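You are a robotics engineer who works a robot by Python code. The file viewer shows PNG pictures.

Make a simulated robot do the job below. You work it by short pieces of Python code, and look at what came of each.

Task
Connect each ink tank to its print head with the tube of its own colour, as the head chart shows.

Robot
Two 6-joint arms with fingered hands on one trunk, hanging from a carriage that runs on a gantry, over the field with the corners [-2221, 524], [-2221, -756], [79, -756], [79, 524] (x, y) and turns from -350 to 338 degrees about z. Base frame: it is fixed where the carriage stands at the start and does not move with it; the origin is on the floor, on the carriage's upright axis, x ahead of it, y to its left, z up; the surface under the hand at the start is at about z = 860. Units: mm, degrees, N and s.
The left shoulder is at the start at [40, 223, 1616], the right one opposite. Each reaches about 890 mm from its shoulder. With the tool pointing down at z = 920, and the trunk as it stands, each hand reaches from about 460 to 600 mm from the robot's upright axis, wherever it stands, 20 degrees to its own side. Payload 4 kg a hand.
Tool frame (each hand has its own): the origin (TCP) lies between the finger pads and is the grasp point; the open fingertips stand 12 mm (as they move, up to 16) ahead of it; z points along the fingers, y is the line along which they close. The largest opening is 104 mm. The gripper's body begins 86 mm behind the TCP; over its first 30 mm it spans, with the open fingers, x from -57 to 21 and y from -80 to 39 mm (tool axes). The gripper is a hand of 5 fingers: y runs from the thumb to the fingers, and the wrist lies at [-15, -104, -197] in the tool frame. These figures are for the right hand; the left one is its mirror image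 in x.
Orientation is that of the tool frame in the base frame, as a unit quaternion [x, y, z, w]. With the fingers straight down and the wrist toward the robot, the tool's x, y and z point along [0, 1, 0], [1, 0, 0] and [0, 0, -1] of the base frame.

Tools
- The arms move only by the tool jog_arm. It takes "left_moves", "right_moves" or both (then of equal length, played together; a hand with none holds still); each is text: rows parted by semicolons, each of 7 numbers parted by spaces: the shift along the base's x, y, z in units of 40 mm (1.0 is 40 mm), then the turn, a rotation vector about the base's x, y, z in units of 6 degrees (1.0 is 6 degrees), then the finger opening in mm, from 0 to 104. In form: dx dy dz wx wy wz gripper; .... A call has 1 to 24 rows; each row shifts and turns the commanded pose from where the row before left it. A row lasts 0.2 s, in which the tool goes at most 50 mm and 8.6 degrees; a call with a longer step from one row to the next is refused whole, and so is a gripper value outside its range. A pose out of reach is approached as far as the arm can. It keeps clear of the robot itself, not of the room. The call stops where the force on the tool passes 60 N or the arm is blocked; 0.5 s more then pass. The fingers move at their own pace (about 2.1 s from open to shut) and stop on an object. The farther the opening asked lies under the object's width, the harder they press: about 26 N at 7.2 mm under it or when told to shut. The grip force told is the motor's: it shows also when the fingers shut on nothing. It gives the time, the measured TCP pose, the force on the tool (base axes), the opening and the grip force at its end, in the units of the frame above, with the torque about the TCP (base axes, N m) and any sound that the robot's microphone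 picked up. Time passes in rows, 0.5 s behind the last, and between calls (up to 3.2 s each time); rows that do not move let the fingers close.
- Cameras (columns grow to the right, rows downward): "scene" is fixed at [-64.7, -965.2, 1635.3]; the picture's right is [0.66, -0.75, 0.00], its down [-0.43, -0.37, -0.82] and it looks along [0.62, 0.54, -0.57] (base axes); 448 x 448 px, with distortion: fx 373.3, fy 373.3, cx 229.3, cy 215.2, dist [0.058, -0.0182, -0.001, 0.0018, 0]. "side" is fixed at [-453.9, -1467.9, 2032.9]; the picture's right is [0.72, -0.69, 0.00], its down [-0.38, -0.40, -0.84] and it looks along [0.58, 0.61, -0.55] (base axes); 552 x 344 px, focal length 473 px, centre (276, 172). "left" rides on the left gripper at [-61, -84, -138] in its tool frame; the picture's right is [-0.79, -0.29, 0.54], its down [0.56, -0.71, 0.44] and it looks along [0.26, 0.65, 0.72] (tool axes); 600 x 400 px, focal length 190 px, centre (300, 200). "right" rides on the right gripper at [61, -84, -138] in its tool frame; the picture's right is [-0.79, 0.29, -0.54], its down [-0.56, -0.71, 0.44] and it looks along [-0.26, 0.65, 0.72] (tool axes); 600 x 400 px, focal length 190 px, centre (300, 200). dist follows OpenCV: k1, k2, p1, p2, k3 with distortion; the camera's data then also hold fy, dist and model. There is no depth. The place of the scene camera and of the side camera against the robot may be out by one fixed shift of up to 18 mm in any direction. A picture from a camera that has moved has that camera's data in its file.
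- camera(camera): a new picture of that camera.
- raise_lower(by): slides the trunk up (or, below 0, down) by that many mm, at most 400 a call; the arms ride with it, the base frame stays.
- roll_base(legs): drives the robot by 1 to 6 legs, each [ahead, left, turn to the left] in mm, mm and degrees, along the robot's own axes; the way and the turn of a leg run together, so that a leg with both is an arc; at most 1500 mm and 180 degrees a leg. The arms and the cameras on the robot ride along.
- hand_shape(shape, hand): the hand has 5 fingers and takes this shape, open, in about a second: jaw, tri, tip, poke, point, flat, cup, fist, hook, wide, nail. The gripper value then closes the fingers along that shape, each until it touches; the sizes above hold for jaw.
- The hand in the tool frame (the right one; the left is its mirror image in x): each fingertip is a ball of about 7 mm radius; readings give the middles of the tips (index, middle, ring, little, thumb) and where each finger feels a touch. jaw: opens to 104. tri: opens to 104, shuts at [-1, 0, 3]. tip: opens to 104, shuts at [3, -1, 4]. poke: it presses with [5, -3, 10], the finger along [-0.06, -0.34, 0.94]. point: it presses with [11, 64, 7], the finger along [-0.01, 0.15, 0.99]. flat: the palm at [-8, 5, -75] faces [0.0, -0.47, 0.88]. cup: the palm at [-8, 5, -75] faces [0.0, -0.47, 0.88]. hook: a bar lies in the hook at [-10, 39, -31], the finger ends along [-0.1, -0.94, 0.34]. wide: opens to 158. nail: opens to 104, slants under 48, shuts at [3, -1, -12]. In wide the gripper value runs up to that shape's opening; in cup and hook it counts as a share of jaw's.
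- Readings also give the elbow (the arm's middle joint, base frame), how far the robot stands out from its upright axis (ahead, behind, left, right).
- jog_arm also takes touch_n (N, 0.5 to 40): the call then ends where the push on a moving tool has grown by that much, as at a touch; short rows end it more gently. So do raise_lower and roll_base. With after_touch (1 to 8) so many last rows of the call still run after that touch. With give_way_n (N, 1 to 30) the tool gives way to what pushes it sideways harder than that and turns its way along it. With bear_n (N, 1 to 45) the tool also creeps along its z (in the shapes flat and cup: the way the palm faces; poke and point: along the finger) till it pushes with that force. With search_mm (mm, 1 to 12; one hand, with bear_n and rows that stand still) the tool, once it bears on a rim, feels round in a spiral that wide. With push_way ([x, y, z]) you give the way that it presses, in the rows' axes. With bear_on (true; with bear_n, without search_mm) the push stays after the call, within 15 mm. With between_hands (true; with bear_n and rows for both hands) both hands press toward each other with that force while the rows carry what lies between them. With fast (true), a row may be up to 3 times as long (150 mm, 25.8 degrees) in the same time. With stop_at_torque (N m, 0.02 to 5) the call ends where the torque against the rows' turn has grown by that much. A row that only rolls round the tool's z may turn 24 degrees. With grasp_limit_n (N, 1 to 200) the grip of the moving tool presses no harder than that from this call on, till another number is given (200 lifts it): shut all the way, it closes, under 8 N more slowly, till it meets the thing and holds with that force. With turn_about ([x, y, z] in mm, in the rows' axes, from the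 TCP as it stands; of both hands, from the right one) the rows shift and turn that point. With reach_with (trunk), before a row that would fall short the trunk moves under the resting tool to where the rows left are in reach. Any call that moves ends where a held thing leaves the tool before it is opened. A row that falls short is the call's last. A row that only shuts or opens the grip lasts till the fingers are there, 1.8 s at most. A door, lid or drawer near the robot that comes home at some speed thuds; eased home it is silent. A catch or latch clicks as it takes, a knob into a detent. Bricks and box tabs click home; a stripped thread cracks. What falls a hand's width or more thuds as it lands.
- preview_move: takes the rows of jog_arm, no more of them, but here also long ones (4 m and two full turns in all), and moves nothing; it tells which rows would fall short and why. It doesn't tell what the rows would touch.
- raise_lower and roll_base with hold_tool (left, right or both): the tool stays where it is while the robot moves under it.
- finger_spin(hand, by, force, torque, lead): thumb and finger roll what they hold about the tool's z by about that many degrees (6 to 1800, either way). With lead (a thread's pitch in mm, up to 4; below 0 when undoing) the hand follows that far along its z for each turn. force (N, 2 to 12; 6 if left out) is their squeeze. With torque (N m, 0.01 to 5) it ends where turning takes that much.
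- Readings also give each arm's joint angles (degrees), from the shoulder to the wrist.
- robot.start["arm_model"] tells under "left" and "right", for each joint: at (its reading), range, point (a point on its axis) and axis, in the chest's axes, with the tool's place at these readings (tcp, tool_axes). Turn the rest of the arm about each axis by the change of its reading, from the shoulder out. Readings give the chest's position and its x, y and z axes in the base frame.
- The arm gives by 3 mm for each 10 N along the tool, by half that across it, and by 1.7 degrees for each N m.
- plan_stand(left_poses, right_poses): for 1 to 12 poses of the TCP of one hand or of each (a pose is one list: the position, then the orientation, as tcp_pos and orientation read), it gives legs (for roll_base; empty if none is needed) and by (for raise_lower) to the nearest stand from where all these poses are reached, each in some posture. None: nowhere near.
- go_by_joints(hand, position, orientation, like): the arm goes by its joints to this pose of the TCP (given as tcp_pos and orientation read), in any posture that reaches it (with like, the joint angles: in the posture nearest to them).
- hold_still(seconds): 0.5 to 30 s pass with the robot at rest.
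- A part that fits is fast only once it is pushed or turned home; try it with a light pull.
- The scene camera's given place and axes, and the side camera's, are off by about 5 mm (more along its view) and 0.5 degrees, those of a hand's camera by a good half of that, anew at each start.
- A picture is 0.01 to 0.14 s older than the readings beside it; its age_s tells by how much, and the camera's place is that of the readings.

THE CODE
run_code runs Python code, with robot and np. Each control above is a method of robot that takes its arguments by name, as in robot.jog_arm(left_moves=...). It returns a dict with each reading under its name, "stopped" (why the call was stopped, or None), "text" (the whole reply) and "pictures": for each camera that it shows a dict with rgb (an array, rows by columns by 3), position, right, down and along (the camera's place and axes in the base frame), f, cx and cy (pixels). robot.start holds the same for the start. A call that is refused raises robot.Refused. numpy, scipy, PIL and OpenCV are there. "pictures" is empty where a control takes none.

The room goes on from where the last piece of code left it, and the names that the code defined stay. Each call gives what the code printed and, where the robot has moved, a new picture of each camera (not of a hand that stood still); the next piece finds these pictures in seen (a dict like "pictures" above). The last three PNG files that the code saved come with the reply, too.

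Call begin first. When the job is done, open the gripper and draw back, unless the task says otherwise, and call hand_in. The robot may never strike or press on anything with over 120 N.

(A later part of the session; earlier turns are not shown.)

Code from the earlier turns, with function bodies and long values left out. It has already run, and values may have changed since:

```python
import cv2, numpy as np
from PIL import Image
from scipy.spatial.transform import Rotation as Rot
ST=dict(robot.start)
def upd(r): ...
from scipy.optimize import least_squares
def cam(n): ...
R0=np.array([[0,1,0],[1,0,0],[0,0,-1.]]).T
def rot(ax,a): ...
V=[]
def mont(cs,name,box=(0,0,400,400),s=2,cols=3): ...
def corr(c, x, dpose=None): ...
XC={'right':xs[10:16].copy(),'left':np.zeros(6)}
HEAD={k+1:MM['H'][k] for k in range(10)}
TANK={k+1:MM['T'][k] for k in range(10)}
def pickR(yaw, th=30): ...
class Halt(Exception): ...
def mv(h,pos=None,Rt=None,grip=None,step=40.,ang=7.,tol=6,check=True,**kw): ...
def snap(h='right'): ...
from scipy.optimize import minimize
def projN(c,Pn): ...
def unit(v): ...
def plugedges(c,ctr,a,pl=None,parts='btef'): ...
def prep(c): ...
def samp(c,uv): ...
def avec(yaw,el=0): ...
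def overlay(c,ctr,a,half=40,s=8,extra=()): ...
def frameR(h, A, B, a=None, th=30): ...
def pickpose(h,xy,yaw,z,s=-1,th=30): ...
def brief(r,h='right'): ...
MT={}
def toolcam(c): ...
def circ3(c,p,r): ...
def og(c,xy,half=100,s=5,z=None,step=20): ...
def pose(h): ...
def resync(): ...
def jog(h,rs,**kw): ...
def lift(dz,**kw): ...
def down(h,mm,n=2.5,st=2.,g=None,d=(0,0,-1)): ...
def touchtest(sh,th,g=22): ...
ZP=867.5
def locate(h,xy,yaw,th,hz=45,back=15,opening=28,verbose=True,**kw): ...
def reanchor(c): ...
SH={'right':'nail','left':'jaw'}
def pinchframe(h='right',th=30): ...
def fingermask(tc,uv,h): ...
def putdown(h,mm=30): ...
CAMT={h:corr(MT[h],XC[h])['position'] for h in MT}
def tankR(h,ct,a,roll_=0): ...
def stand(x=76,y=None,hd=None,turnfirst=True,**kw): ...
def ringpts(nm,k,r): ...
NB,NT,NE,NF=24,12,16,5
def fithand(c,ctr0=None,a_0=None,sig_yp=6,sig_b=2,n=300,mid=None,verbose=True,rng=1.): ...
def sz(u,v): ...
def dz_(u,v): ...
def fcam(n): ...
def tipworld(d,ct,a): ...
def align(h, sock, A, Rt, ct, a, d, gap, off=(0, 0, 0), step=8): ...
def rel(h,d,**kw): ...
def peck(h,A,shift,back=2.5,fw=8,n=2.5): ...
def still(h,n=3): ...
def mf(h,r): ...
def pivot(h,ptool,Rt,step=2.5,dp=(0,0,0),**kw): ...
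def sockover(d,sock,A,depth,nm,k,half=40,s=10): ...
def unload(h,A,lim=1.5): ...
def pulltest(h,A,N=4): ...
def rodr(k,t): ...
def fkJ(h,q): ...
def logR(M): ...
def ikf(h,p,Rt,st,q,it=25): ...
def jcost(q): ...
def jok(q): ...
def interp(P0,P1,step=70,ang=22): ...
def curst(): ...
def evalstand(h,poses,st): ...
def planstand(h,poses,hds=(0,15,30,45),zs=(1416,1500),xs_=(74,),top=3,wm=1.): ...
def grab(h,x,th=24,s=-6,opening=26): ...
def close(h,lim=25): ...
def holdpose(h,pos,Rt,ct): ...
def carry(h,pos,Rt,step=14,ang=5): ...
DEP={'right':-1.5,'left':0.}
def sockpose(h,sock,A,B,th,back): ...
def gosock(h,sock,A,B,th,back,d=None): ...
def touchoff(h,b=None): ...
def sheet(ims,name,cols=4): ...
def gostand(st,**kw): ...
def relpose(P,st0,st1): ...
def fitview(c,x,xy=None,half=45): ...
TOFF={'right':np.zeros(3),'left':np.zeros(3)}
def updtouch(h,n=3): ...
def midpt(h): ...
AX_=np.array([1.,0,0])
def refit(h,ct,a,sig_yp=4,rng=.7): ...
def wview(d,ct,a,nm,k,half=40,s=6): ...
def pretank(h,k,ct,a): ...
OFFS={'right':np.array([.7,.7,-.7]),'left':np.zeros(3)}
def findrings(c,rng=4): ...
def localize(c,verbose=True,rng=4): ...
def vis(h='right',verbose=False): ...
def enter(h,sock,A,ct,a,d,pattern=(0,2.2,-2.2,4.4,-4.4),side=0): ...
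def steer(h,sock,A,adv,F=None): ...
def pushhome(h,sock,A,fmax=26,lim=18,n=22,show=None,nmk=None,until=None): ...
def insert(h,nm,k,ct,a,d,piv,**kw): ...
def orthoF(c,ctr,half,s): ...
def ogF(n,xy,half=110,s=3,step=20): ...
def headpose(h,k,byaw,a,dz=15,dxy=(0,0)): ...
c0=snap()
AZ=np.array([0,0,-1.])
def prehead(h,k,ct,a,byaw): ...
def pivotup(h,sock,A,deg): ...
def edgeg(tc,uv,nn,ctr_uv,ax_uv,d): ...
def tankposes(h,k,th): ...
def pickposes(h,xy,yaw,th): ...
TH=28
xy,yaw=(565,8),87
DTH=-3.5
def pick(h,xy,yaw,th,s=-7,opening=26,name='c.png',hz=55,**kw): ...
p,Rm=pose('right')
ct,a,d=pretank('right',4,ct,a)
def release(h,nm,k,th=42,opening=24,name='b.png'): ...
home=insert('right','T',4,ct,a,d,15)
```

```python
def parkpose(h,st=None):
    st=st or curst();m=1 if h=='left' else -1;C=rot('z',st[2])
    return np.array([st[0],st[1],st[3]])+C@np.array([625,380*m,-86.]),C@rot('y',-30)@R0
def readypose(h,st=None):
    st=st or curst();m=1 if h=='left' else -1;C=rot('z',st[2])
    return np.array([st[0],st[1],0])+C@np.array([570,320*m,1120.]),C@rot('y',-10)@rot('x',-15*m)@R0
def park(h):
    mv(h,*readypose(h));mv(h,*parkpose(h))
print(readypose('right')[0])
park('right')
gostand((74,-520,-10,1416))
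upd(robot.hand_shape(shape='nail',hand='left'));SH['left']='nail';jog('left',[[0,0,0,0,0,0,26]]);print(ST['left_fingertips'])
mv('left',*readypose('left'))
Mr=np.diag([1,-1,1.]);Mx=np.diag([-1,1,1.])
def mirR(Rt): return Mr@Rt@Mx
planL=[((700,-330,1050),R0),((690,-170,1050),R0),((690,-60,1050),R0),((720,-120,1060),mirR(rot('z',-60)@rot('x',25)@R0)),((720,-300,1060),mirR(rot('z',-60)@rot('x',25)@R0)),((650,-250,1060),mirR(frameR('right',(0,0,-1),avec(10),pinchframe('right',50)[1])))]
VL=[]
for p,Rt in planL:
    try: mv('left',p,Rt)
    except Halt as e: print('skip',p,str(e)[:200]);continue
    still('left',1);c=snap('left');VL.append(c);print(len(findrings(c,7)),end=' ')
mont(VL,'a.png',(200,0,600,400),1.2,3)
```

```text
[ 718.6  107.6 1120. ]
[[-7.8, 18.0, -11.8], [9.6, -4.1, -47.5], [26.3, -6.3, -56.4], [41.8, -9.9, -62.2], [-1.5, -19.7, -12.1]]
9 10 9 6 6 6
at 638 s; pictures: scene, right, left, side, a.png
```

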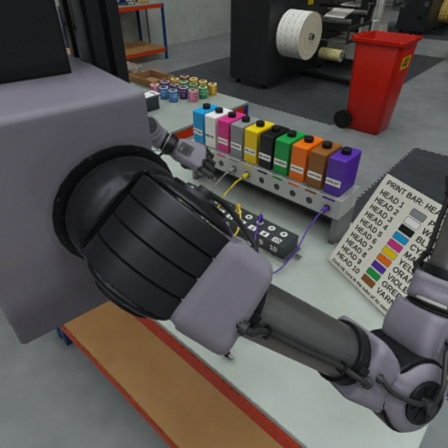

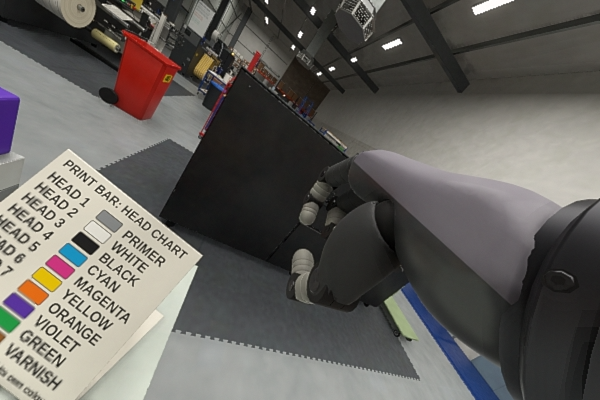

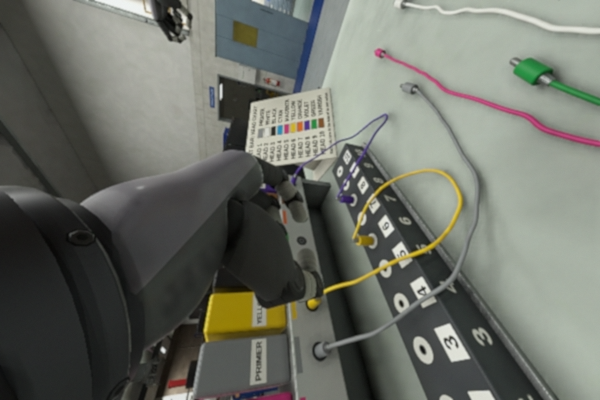

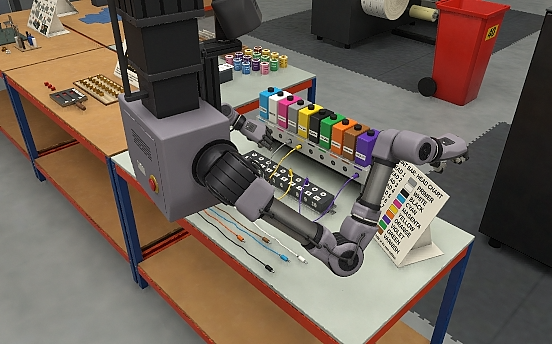

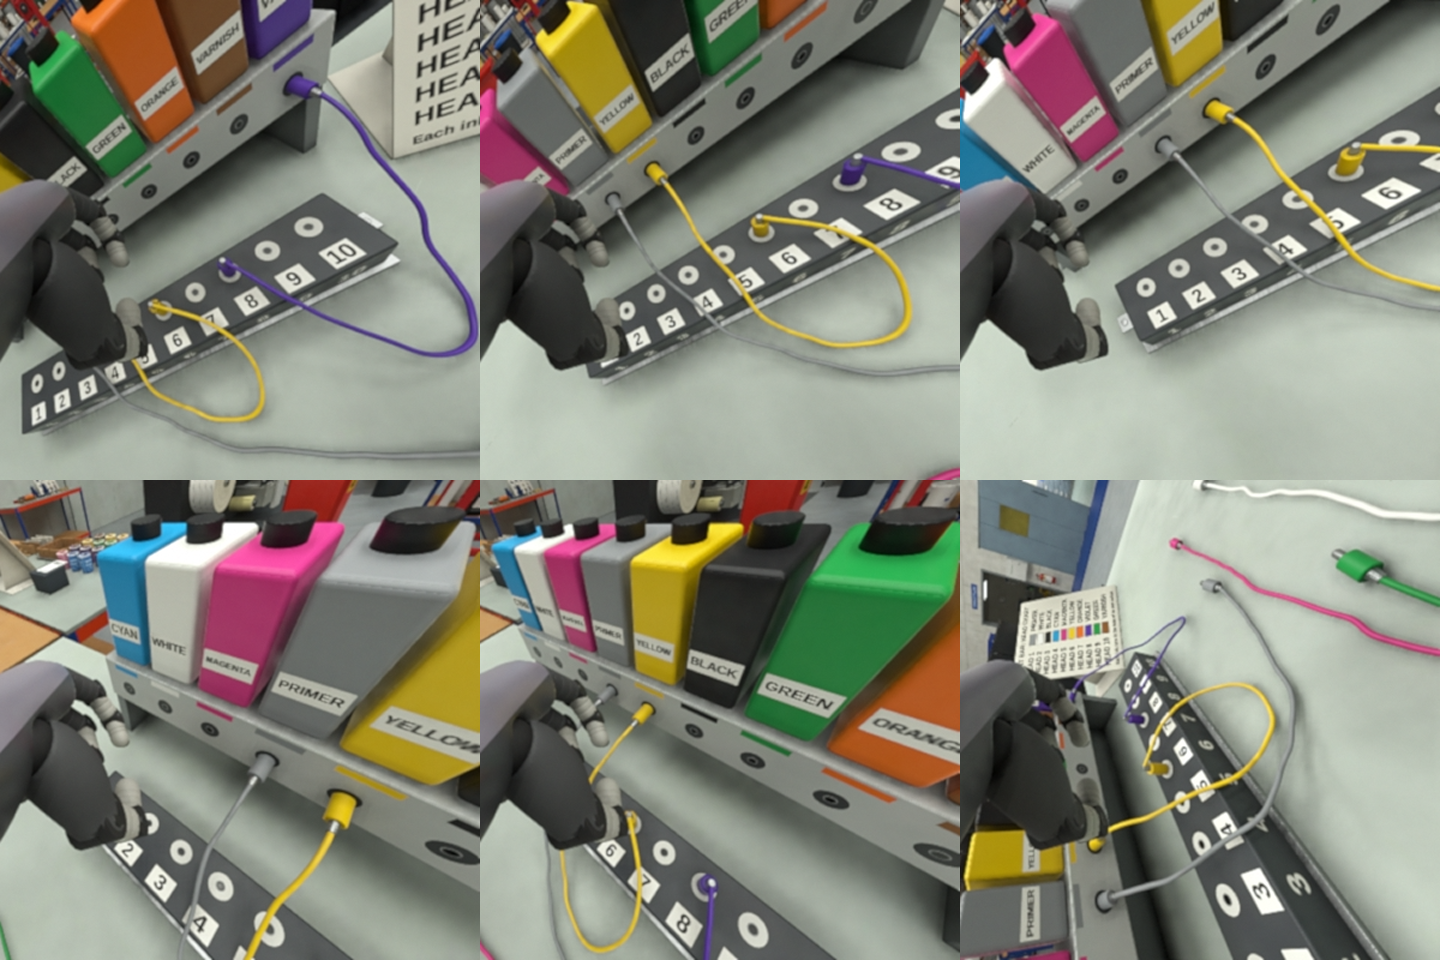

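```python
OCC={('T',5),('H',6),('T',10),('H',8),('T',4)}
_fr=findrings
def findrings(c,rng=4): return [r for r in _fr(c,rng) if r[:2] not in OCC]
def rawcam(c):
    t=MT[c['hand']];p,Rm=c['pose'];d=dict(c);d['position']=p+Rm@t['position']
    for k in('right','down','along'):d[k]=Rm@t[k]
    return d
XL=np.zeros(6)
for it in range(2):
    obs=[findrings(corr(rawcam(c),XL),7 if it==0 else 4) for c in VL]
    def f(x):
        out=[]
        for i,(c,ob) in enumerate(zip(VL,obs)):
            d=corr(rawcam(c),x[:6],x[9+6*i:15+6*i]+np.r_[0,0,0,x[6:9]])
            out+=list(((projN(d,np.array([(HEAD if n=='H' else TANK)[k] for n,k,_ in ob]))-np.array([u for *_,u in ob]))/.15).ravel())
            out+=list(x[9+6*i:12+6*i]/.12)+list(x[12+6*i:15+6*i]/.7)
        return np.r_[out,x[:3]/.4,x[3:6]/3,x[6:9]/1.]
    s=least_squares(f,np.r_[XL,np.zeros(3+6*len(VL))],loss='cauchy',f_scale=2);XL=s.x[:6]
    print(np.round(s.x[:9],2).tolist(),[len(o) for o in obs],np.round(np.sqrt(np.diag(np.linalg.inv(s.jac.T@s.jac)))[:6],2).tolist(),np.round(np.percentile(np.abs(s.fun),[50,90,99]),2))
XC['left']=XL;CAMT['left']=corr(MT['left'],XL)['position'];OFFS['left']=s.x[6:9].copy();print(CAMT['left'])
ftl=np.array([[-7.6,18.8,-12],[-.6,-20.4,-12.7]])
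tc=toolcam(VL[2]);cr=[c for c in V if c['hand']=='right'][-1]
i1=overlay(tc,pinchframe('left')[0]+[0,0,400],np.array([1.,0,0]),1,1)
def ftview(c,ft):
    tc=toolcam(c);u0=260;v0=190;im=cv2.resize(c['rgb'][v0:v0+100,u0:u0+80],None,fx=6,fy=6,interpolation=cv2.INTER_CUBIC)
    for f_ in ft:
        for p in projN(tc,circ3(tc,f_,7)):cv2.circle(im,tuple(np.round((p-[u0,v0]+.5)*6-.5).astype(int).tolist()),1,(255,0,0),-1)
    return im
Image.fromarray(np.hstack([ftview(VL[0],ftl),ftview(c0,[[7.4,16,-12],[.4,-17.5,-12.7]])])).save('a.png')
```

```text
[0.02, -0.1, 0.03, -2.37, -0.54, -1.0, 0.54, 0.97, 1.79] [8, 9, 9, 6, 6, 5] [0.08, 0.08, 0.06, 0.99, 0.64, 1.14] [0.4 0.9 1.9]
[0.02, -0.11, 0.03, -2.33, -0.53, -1.0, 0.53, 0.9, 1.78] [8, 9, 9, 6, 6, 6] [0.08, 0.08, 0.06, 0.97, 0.64, 1.14] [0.4 1.  7.3]
[ -59.7  -83.6 -140.2]
at 638 s; pictures: a.png
```

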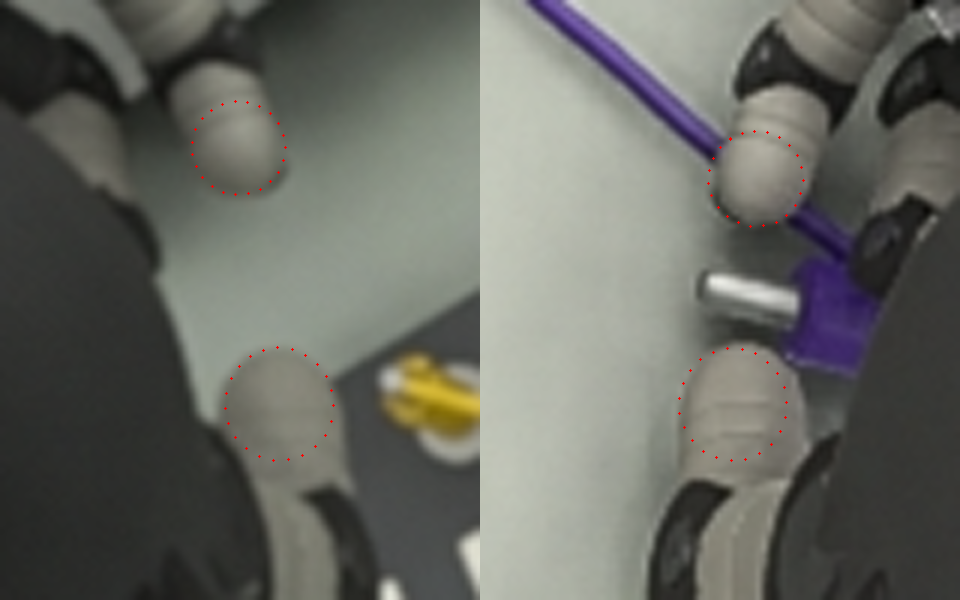

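```python
DEP['left']=0.
mv('left',(620,-300,1060),mirR(pickR(90,15)))
c=reanchor(snap('left'));Image.fromarray(og(c,(560,-470),90,4)).save('a.png')
TH=24;xy,yaw=(556,-478),262
aH=pinchframe('left',TH+DTH)[1]
def headposes(h,k,by,th):
    a_=pinchframe(h,th)[1];return [headpose(h,k,by,a_,110,(-40,0)),headpose(h,k,by,a_),headpose(h,k,by,pinchframe(h,42)[1])]
planstand('left',pickposes('left',xy,yaw,TH),hds=(0,10,20),zs=(1416,),top=2)
for by in(0,-10): planstand('left',headposes('left',1,by,TH+DTH),hds=(0,10,20),zs=(1416,),top=2)
```

```text
0.33 [74.0, -698.0, -10.0, 1416.0] [[-11, 28, 118, 31, -65, 37], [-11, 22, 108, 29, -58, 29], [-9, 15, 99, 26, -52, 23], [-10, 21, 116, 26, -66, 33]]
0.42 [74.0, -750.0, -10.0, 1416.0] [[-16, 42, 116, 40, -55, 41], [-14, 33, 106, 38, -51, 30], [-11, 24, 97, 34, -48, 22], [-14, 34, 115, 35, -58, 37]]
0.89 [74.0, -238.0, -10.0, 1416.0] [[-1, 15, 106, 61, -32, -111], [9, 15, 79, 90, -30, -145], [13, 12, 82, 55, -44, -102]]
1.64 [74.0, -308.0, -10.0, 1416.0] [[-3, 29, 104, 80, -26, -116], [9, 24, 75, 106, -33, -153], [12, 21, 80, 68, -44, -107]]
1.03 [74.0, -100.0, -20.0, 1416.0] [[-2, 8, 108, 55, -34, -111], [6, 11, 83, 84, -29, -142], [11, 8, 86, 50, -45, -100]]
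1.34 [74.0, -170.0, -20.0, 1416.0] [[-7, 23, 109, 68, -27, -111], [3, 21, 83, 100, -30, -148], [7, 18, 88, 62, -43, -102]]
at 641 s; pictures: scene, left, side, a.png
```

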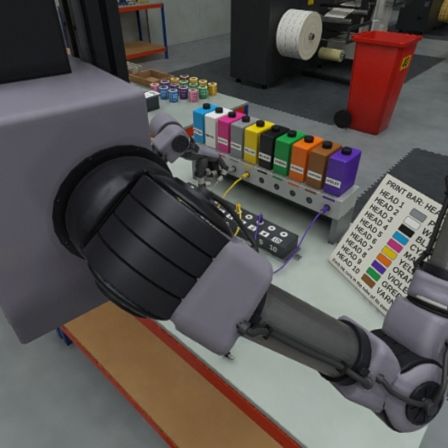

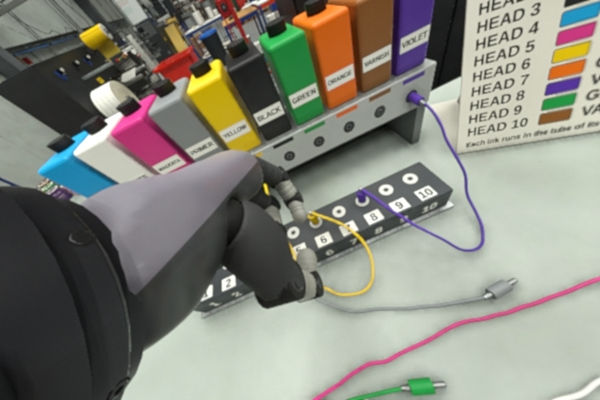

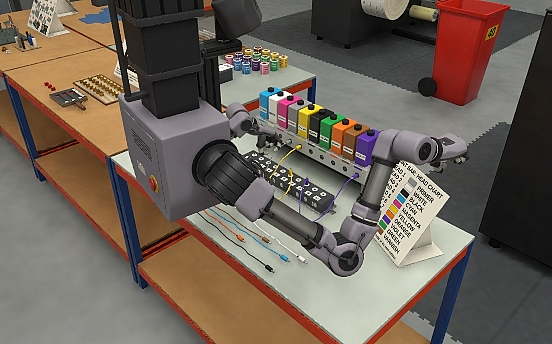

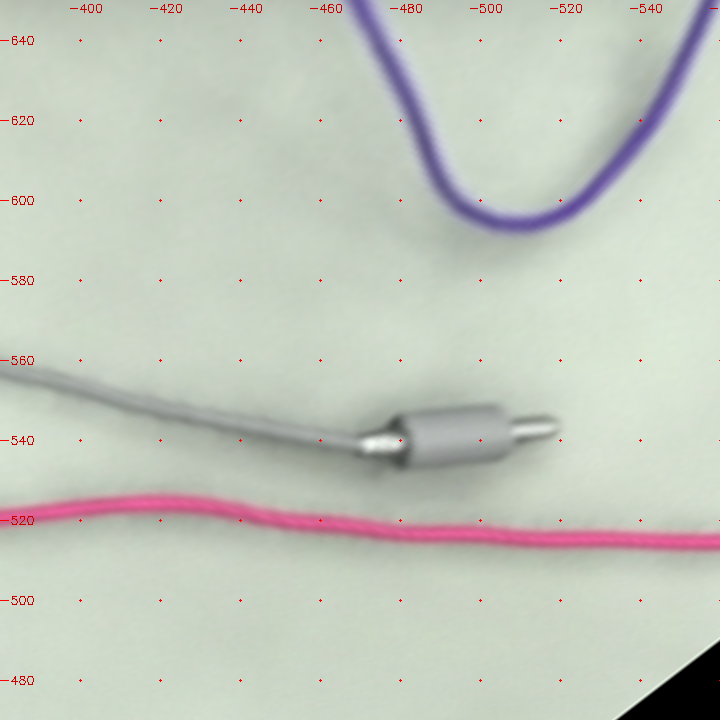

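```python
xy,yaw=(541,-493),275
gostand((74,-705,-10,1416))
mv('left',*pickpose('left',xy,yaw,ZP+120,s=-24,th=TH))
ct,a=pick('left',xy,yaw,TH,opening=22)
```

```text
plug [ 540.5 -490.   267.1] score 3.13
down: tip heights [7.4 9.5] touch None ok True
heights at close [9.6 8.9]
{'tcp_pos': [542.1, -484.2, 870.7], 'force': [0.4, 0.5, -0.6], 'mean force': [0.02, 0.05, -0.33], 'torque': [-0.01, -0.02, -0.02], 'grip_width': 5.5, 'grip_force': 11.2, 'touch': [[-5.1, 3.9, -9.9], None, None, None, [0.5, -9.6, -11.1]]} [[-6.1, 7.6, -10.6], [1.1, -13.4, -13.1]] []
touch off [0.4 0.1 1.9]
inhand ctr [-10.2  -6.2  -6.2] a [-0.874, -0.331, 0.356] tip [-34.1 -15.2   3.5] s 10.1 score 3.50 yaw -6.0 theta 20.4
at 655 s; pictures: scene, right, left, side, c.png
```

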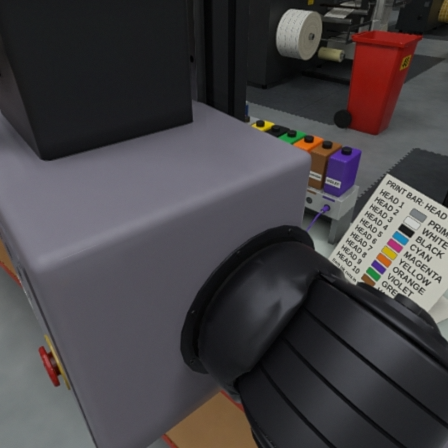

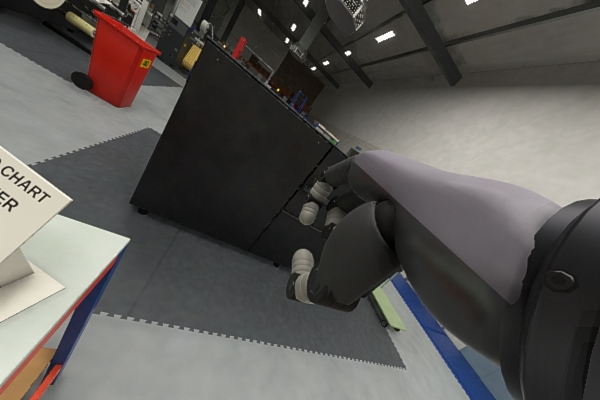

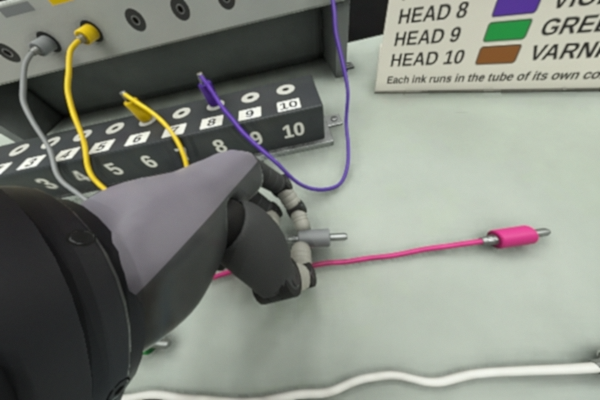

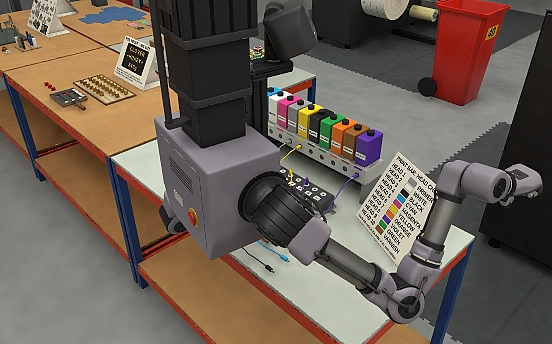

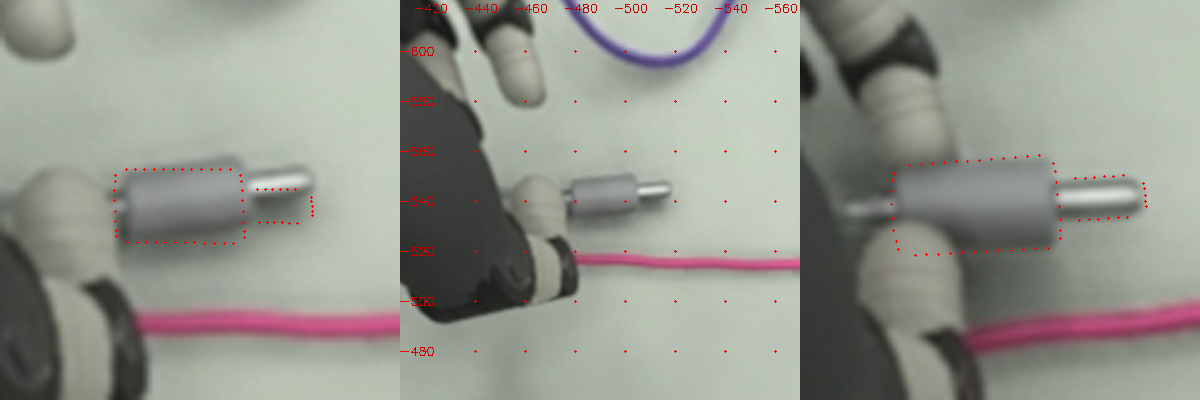

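```python
def escoreW(c,ctr,a,d):
    uv,nn=plugedges(c,ctr,a);q=projN(c,np.array([ctr,ctr+a]))
    return edgeg(c,uv,nn,q[0],unit(q[1]-q[0]),d*(1 if c['hand']=='right' else 1.5)).mean()
def fittable(cs,xy,yaw,z=None,freez=False,rng=4,yr=12,n=300):
    z=ZP if z is None else z
    def f(x,d=.8): return -sum(escoreW(c,np.array([x[0],x[1],z]),avec(x[2]),d) for c in cs)
    rs=np.random.RandomState(0);x0=np.array([xy[0],xy[1],yaw],float);sg=np.array([rng,rng,yr])
    cand=[x0]+[x0+sg*rs.uniform(-1,1,3) for _ in range(n)];cand.sort(key=lambda x:f(x,1.3))
    best=min((minimize(f,x,method='Nelder-Mead',options=dict(initial_simplex=np.vstack([x,x+np.diag([1,1,3])]),xatol=.03,fatol=1e-3)) for x in cand[:6]),key=lambda s:s.fun)
    return best.x,-best.fun/len(cs)
print(fittable([reanchor(V[-2])],xy,yaw))
p,Rm=pose('left');w=p+Rm@ct;aw=Rm@a;print(w,np.degrees(np.arctan2(aw[1],aw[0])))
rel('left',(8,0,0));putdown('left',24)
ct,a=pick('left',w[:2]+[8,0],np.degrees(np.arctan2(aw[1],aw[0]))%360,TH,s=-5,opening=23)
```

```text
(array([ 544.8, -492.8,  255.8]), np.float64(3.2906558513641357))
[ 537.8 -491.7  881.4] -99.15440334248245
plug [ 544.4 -489.2  252.2] score 3.32
down: tip heights [7.8 9.7] touch None ok True
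heights at close [9.  8.5]
{'tcp_pos': [546.9, -486.9, 870.6], 'force': [0.4, 0.3, 0.5], 'mean force': [0.19, -0.17, -0.26], 'torque': [0.0, -0.06, 0.01], 'grip_width': 6.2, 'grip_force': 24.5, 'touch': [[-5.0, 4.9, -10.3], None, None, None, [1.1, -7.5, -11.3]]} [[-7.0, 8.8, -12.2], [2.7, -13.0, -13.3]] []
touch off [0.4 0.1 1.9]
inhand ctr [-6.5 -5.6 -7.9] a [-0.868, -0.345, 0.356] tip [-30.2 -15.1   1.9] s 6.4 score 3.29 yaw -6.9 theta 20.4
at 670 s; pictures: scene, left, side, c.png
```

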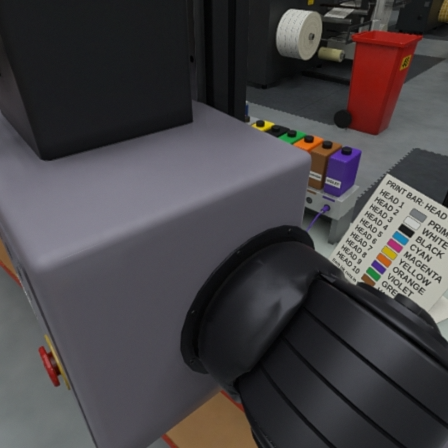

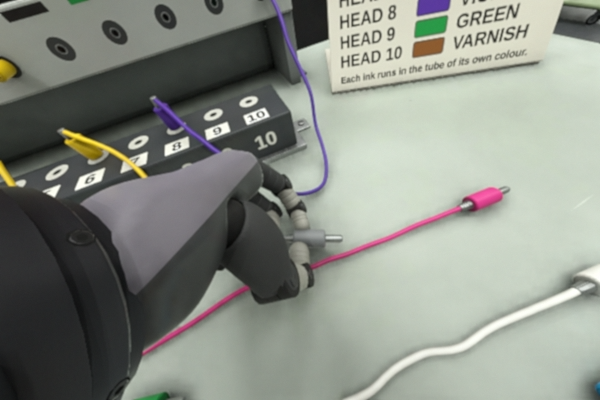

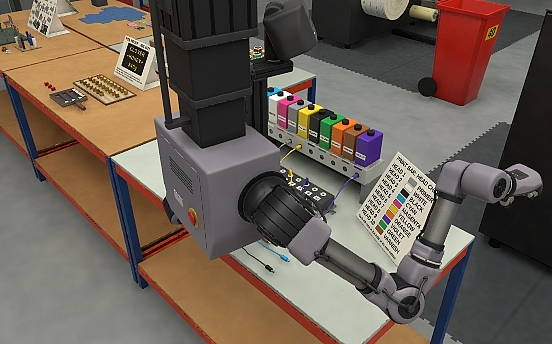

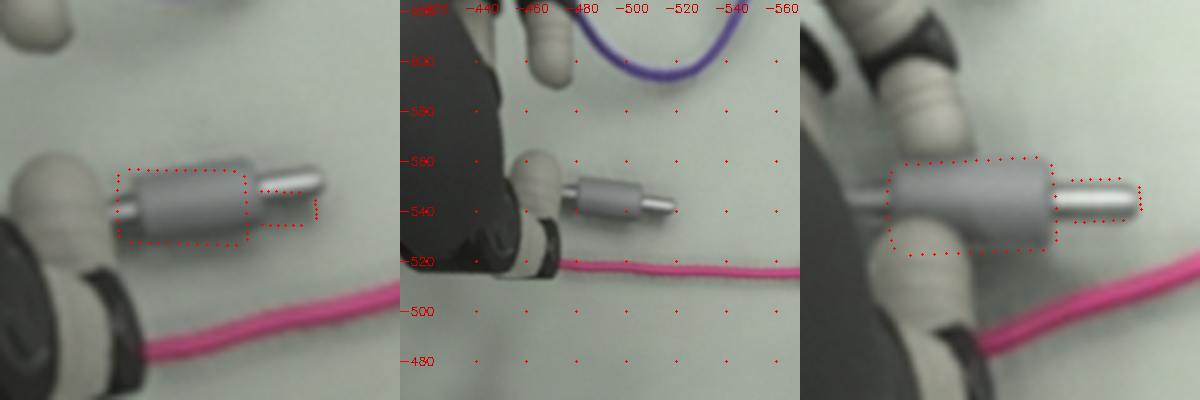

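```python
_edgeg=edgeg
def edgeg(tc,uv,nn,ctr_uv,ax_uv,d):
    g=_edgeg(tc,uv,nn,ctr_uv,ax_uv,d)
    if tc.get('hand')=='left':
        u1=uv[NB:NB+NT//2];u2=uv[NB+NT//2:NB+NT];mid=(u1+u2)/2
        Lc=samp(tc,mid)[:,0];L1=samp(tc,mid+1.1*(u1-mid))[:,0];L2=samp(tc,mid+1.1*(u2-mid))[:,0]
        rid=np.sqrt(np.maximum(Lc-np.maximum(L1,L2),0)+2)
        g[NB:NB+NT]=np.r_[rid,rid]*1.1
        g[-NF:]=np.sqrt(np.abs(samp(tc,uv[-NF:]-2*ax_uv)[:,0]-samp(tc,uv[-NF:]+1*ax_uv)[:,0])*.5+2)
    return g
def toolcam(c):
    d=corr(MT[c['hand']],XC[c['hand']]);d['rgb']=c['rgb'];d['lab']=prep(c);d['hand']=c['hand'];return d
print(fittable([reanchor(V[-2])],(545,-492),262))
r=jog('left',[[0,0,0,0,0,0,0]]*2,grasp_limit_n=20);print(updtouch('left'))
ct,a=fithand(snap('left'),ct,a,sig_yp=4,sig_b=.4,rng=.6)
p,Rm=pose('left');carry('left',(550,-480,950),Rm,step=10)
carry('left',(580,-430,1050),frameR('left',avec(270),(0,0,-1),a))
r=stand(74,-330,-10);brief(r,'left')
Rh=frameR('left',AZ,avec(0),a)
r=stand(74,-245,-10,hold_tool='left');s1=cam('side')
carry('left',HEAD[1]+[-70,10,130],Rh);s2=cam('side')
carry('left',HEAD[1]+[-5,0,90],Rh)
ct,a,d=prehead('left',1,ct,a,0)
```

```text
(array([ 547.6, -491.1,  247.5]), np.float64(2.9682843685150146))
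[0.7 0.2 1.4]
inhand ctr [-6.9 -5.4 -7.9] a [-0.885, -0.3, 0.357] tip [-31.1 -13.5   1.9] s 6.8 score 3.27 yaw -4.2 theta 20.4
{'tcp_pos': [580.4, -62.4, 1035.4], 'force': [-0.9, -0.8, -0.9], 'torque': [0.02, -0.01, -0.01], 'grip_width': 5.9, 'grip_force': 20.2, 'touch': [[-4.9, 5.2, -9.6], None, None, None, [-0.4, -9.0, -11.0]]} [[-7.0, 8.8, -12.2], [0.8, -12.9, -12.5]] []
toff [0.8 0.2 2.6]
inhand ctr [-8.4 -4.4 -6.9] a [-0.892, -0.277, 0.358] tip [-32.7 -12.    2.8] s 7.1 score 3.04 yaw -2.8 theta 20.4
rings H1 H2 H3 H4 T1 T2 T6 T7 T8  rms 0.07 tcp shift [1.1 0.5 2.2] rot [0.04, -0.04, 0.26]
inhand ctr [-9.3 -4.9 -6.7] a [-0.885, -0.3, 0.356] tip [-33.5 -13.1   3. ] s 8.1 score 3.80 yaw -4.1 theta 20.3
rings H1 H2 T1 T6 T7 T8  rms 0.62 tcp shift [0.9 0.1 2.5] rot [0.18, -0.21, -0.01]
inhand ctr [-8.5 -4.6 -6.9] a [-0.884, -0.302, 0.356] tip [-32.7 -12.9   2.9] s 7.4 score 3.65 yaw -4.3 theta 20.3
rings T1 T6 T8  rms 0.04 tcp shift [1.3 0.8 3.1] rot [0.27, -0.11, 0.14]
tip-sock [ 0.6  1.1 13.5] [-0.002, 0.005, -1.0] cam [579.4 -11.1 937.5] [5.9, 17.1, 0.0, 86.1, 90.4, -29.6, -137.3] [0.2, -0.4, 0.4]
at 694 s; pictures: scene, right, left, side, b.png
```

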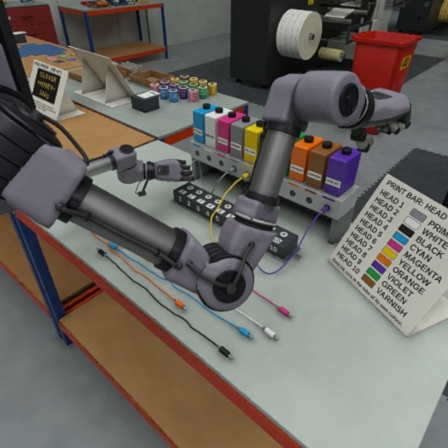

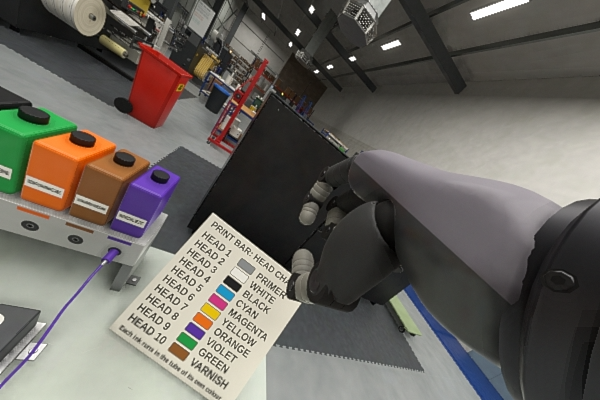

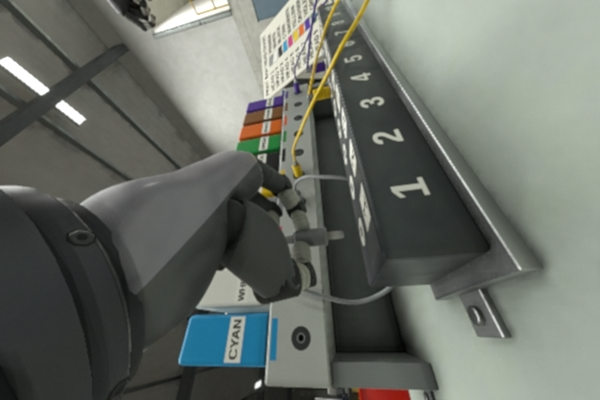

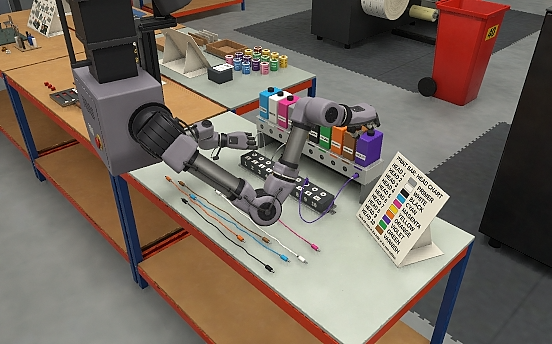

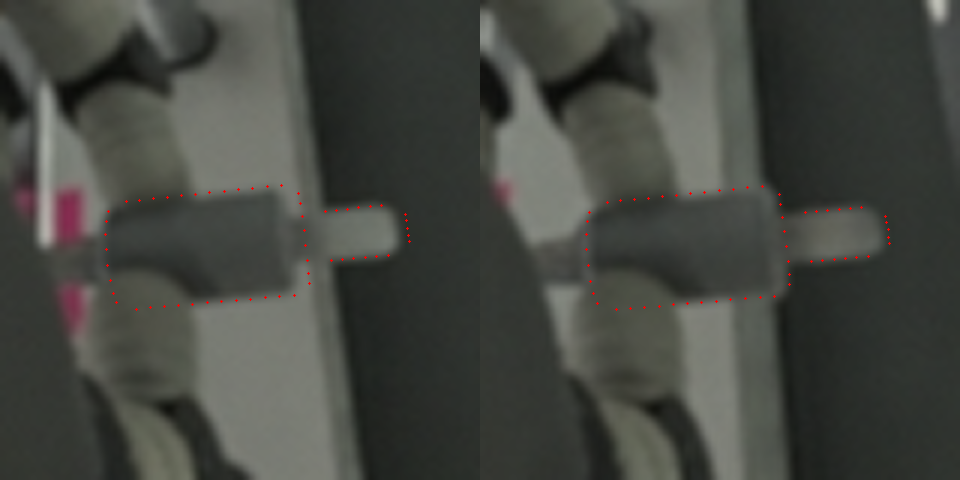

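```python
def pivotup(h,sock,A,deg):
    F=mf(h,ST)
    if -F@A>2: rel(h,-A*min(3,.5*(-F@A-1)))
    r=jog(h,[[0,0,0,0,0,0,0]]*3,grasp_limit_n=4)
    ft=np.array(ST[h+'_fingertips']);pm=(ft[0]+ft[4])/2+TOFF[h];yq=unit(ft[0]-ft[4]);p,Rm=pose(h);m=1 if h=='right' else -1
    ya=Rm@yq;ya=unit(ya-(ya@A)*A)
    r=pivot(h,pm,Rot.from_rotvec(m*ya*np.radians(deg)).as_matrix()@Rm,step=2.5);to=updtouch(h)
    d,e,back=steer(h,sock,A,0);print('pivoted; toff',to,mf(h,ST),'back %.1f'%back)
    tw=pose(h)[1]@to;tw=tw-(tw@A)*A
    if np.linalg.norm(tw)>2.5 or back<20:
        jog(h,[[0,0,0,0,0,0,20]]);rel(h,tw-A*max(0,min(7,24-back)),step=4)
        r=jog(h,[[0,0,0,0,0,0,0]]*5,grasp_limit_n=5);to=updtouch(h);d,e,back=steer(h,sock,A,0);print('regrip toff',to,'back %.1f'%back,e,r.get(h+'_touch'))
home=insert('left','H',1,ct,a,d,20)
if home: release('left','H',1);OCC.add(('H',1))
```

```text
try 0 depth 4.7 [1.3, 0.7, 0.7] True
1N(0.9) b30.2 e0.8 | 4N(0.2) b29.7 e0.5 | 3N(0.2) b27.5 e0.7 | 4N(0.6) b26.4 e0.9 | 6N(1.1) b25.5 e1.3 -> F [-0.4 -1.1  5.9] home False
pivoted; toff [0.5 0.1 2.9] [ 1.  -0.4  1.4] back 23.9
regrip toff [0.4 0.1 2.3] back 24.0 [0.2 0.1 0. ] [[-4.0, 5.2, -10.9], None, None, None, [-3.4, -8.6, -9.1]]
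!! heard: snap
0N(0.7) b24.0 e0.7 | 2N(0.6) b23.6 e0.5 | 6N(1.4) b23.3 e0.6 | 7N(0.9) b22.8 e0.9 | 9N(0.8) b22.5 e0.9 | 11N(0.8) b21.7 e0.7 | 12N(0.2) b20.7 e0.6 -> F [ 0.8 -0.5  9.6] home True
pull 4.06 after opening [-0.6, -0.5, -0.1] None
[0.4, 0.2, 0.2] None
at 733 s; pictures: scene, left, side, a.png, b.png
```

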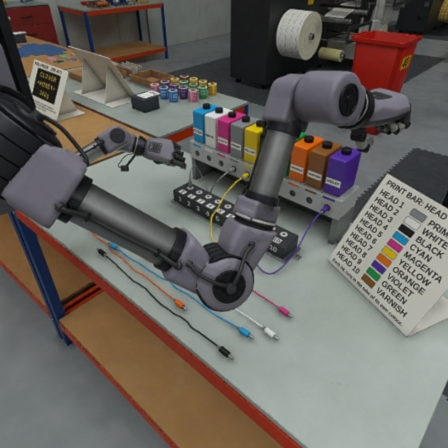

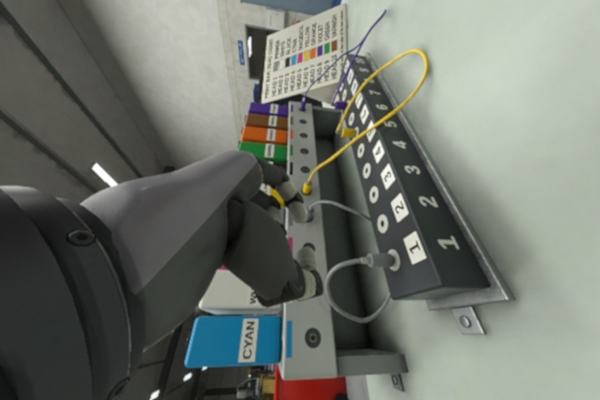

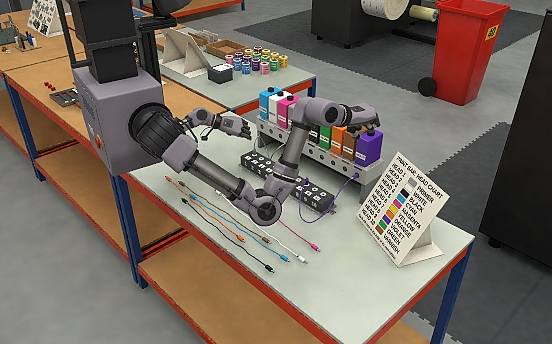

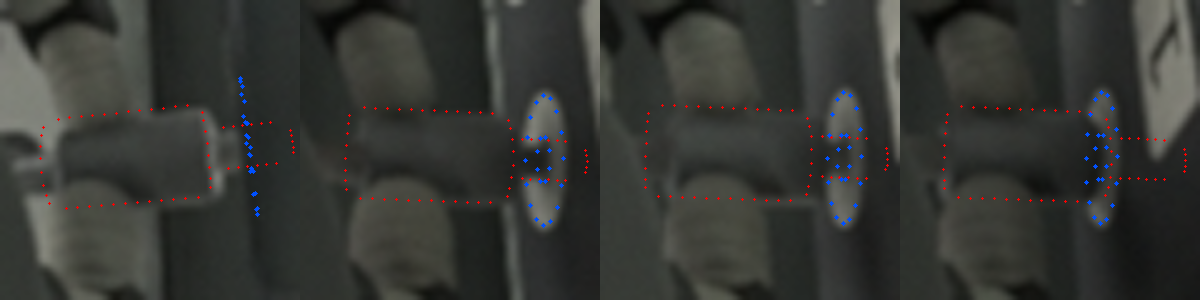

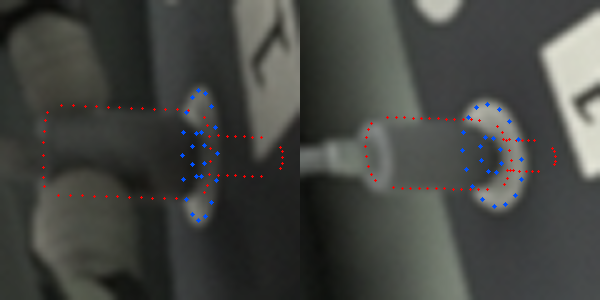

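```python
mv('left',*readypose('left'));print(pose('left')[0])
mv('left',(540,130,1060),mirR(pickR(90,5)))
c=reanchor(snap('left'));Image.fromarray(og(c,(440,-60),170,2.8)).save('a.png')
```

```text
[ 699.9  -31.4 1120.7]
Traceback (most recent call last):
  File "code94", line 3, in <module>
    mv('left',(540,130,1060),mirR(pickR(90,5)))
    ~~^^^^^^^^^^^^^^^^^^^^^^^^^^^^^^^^^^^^^^^^^
  File "code13", line 11, in mv
    if 'would fall short' in t: raise Halt(t)
                                ^^^^^^^^^^^^^
Halt: left hand would fall short: row 4 (row 4: the arm can't take that pose from this posture; short by 59.0 mm and 4.0 degrees; the last pose is in reach with the trunk moved by 50.0 mm; with reach_with the robot looks for a place from which the rows are in reach)
left fingertips at the last pose, as now bent (base frame): [[557.0, 122.0, 1072.0], [536.0, 143.0, 1105.0], [532.0, 160.0, 1112.0], [530.0, 177.0, 1118.0], [519.0, 129.0, 1073.0]]
at 736 s; pictures: scene, left, side
```

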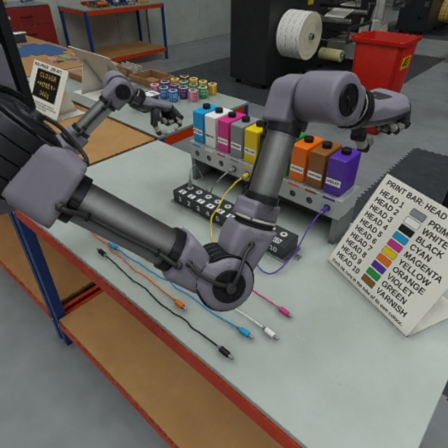

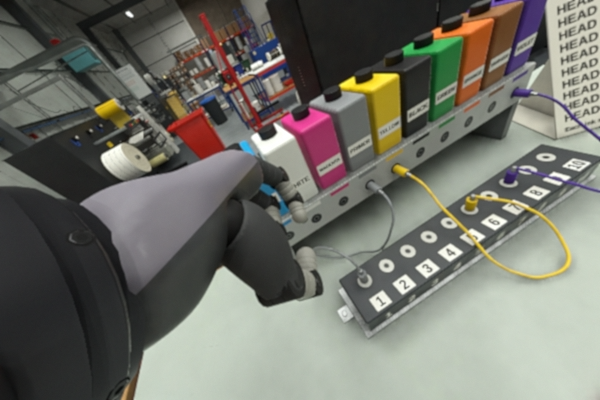

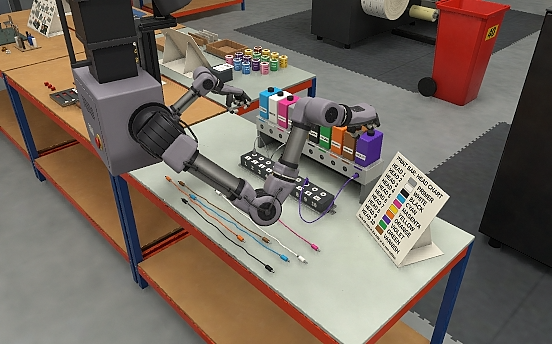

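```python
mv('left',*parkpose('left'))
gostand((74,130,0,1416))
mv('right',*readypose('right'))
mv('right',(500,-200,1000),pickR(90,5))
c=reanchor(snap());Image.fromarray(og(c,(440,-60),160,3)).save('a.png')
```

```text
at 744 s; pictures: scene, right, left, side, a.png
```

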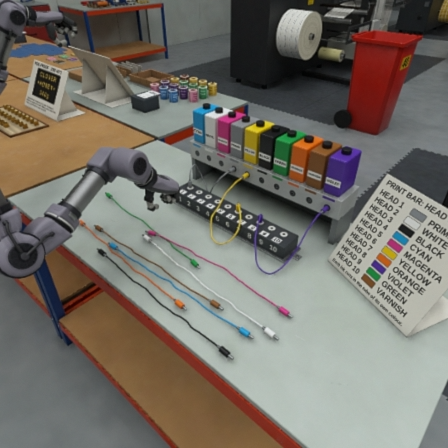

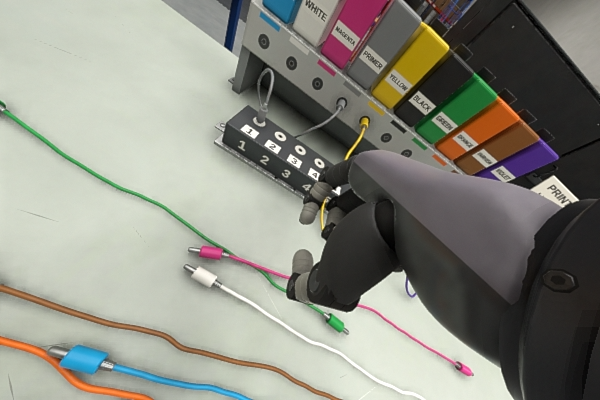

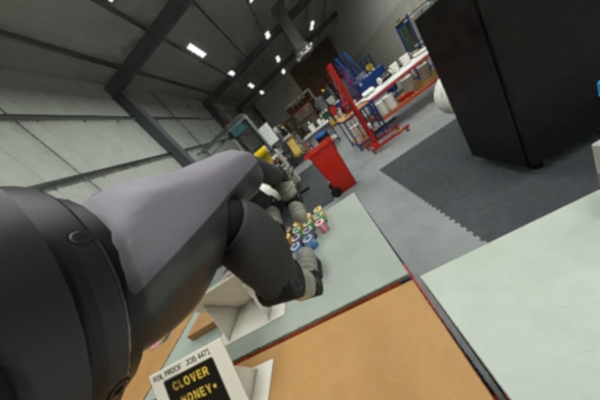

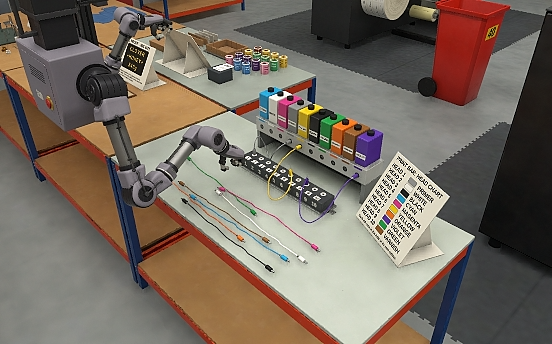

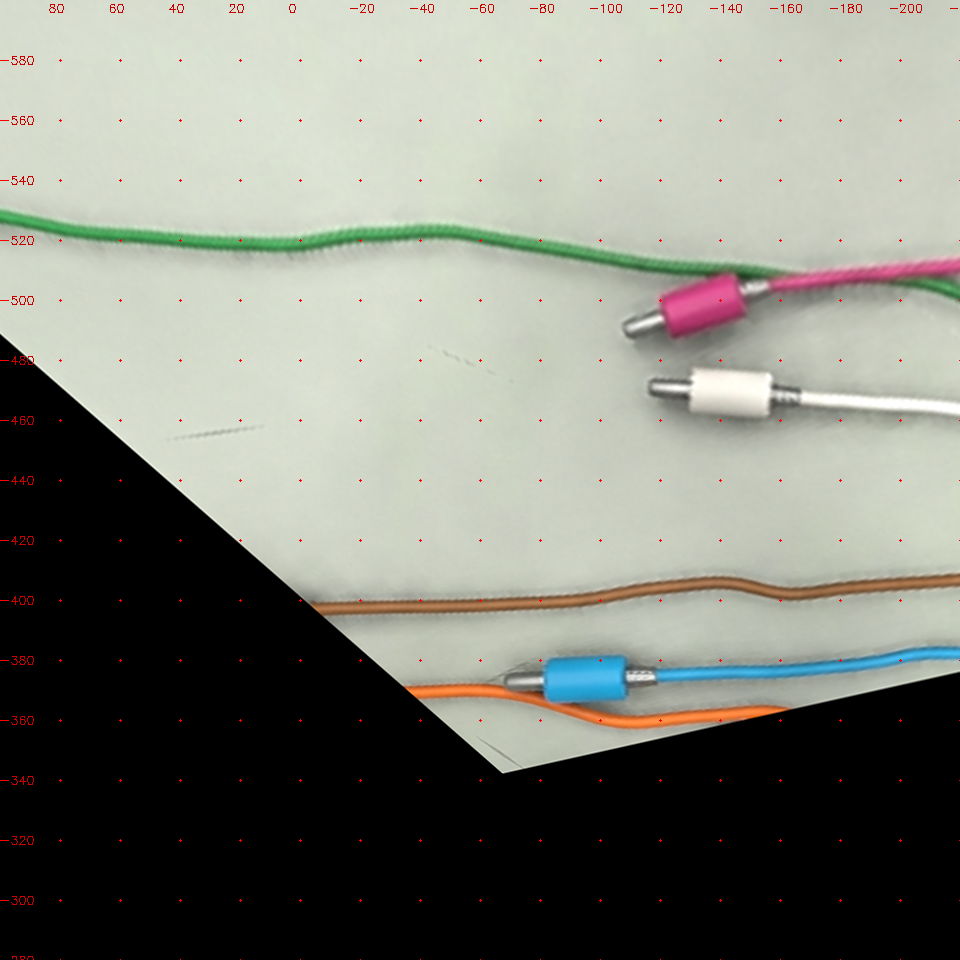

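```python
import inspect
print(curst(), OCC, SH)
```

```text
(71.3, 129.7, -0.5, 1418.6) {('H', 6), ('H', 8), ('H', 1), ('T', 4), ('T', 10), ('T', 5)} {'right': 'nail', 'left': 'nail'}
at 744 s; pictures: none, as the robot has not moved
```

```python
a=robot.camera(camera='scene')['pictures']['scene']['rgb'];b=robot.camera(camera='side')['pictures']['side']['rgb']
Image.fromarray(a).resize((1120,1120),Image.BICUBIC).save('a.png');Image.fromarray(b).resize((1380,860),Image.BICUBIC).save('b.png')
```

```text
at 744 s; pictures: a.png, b.png
```

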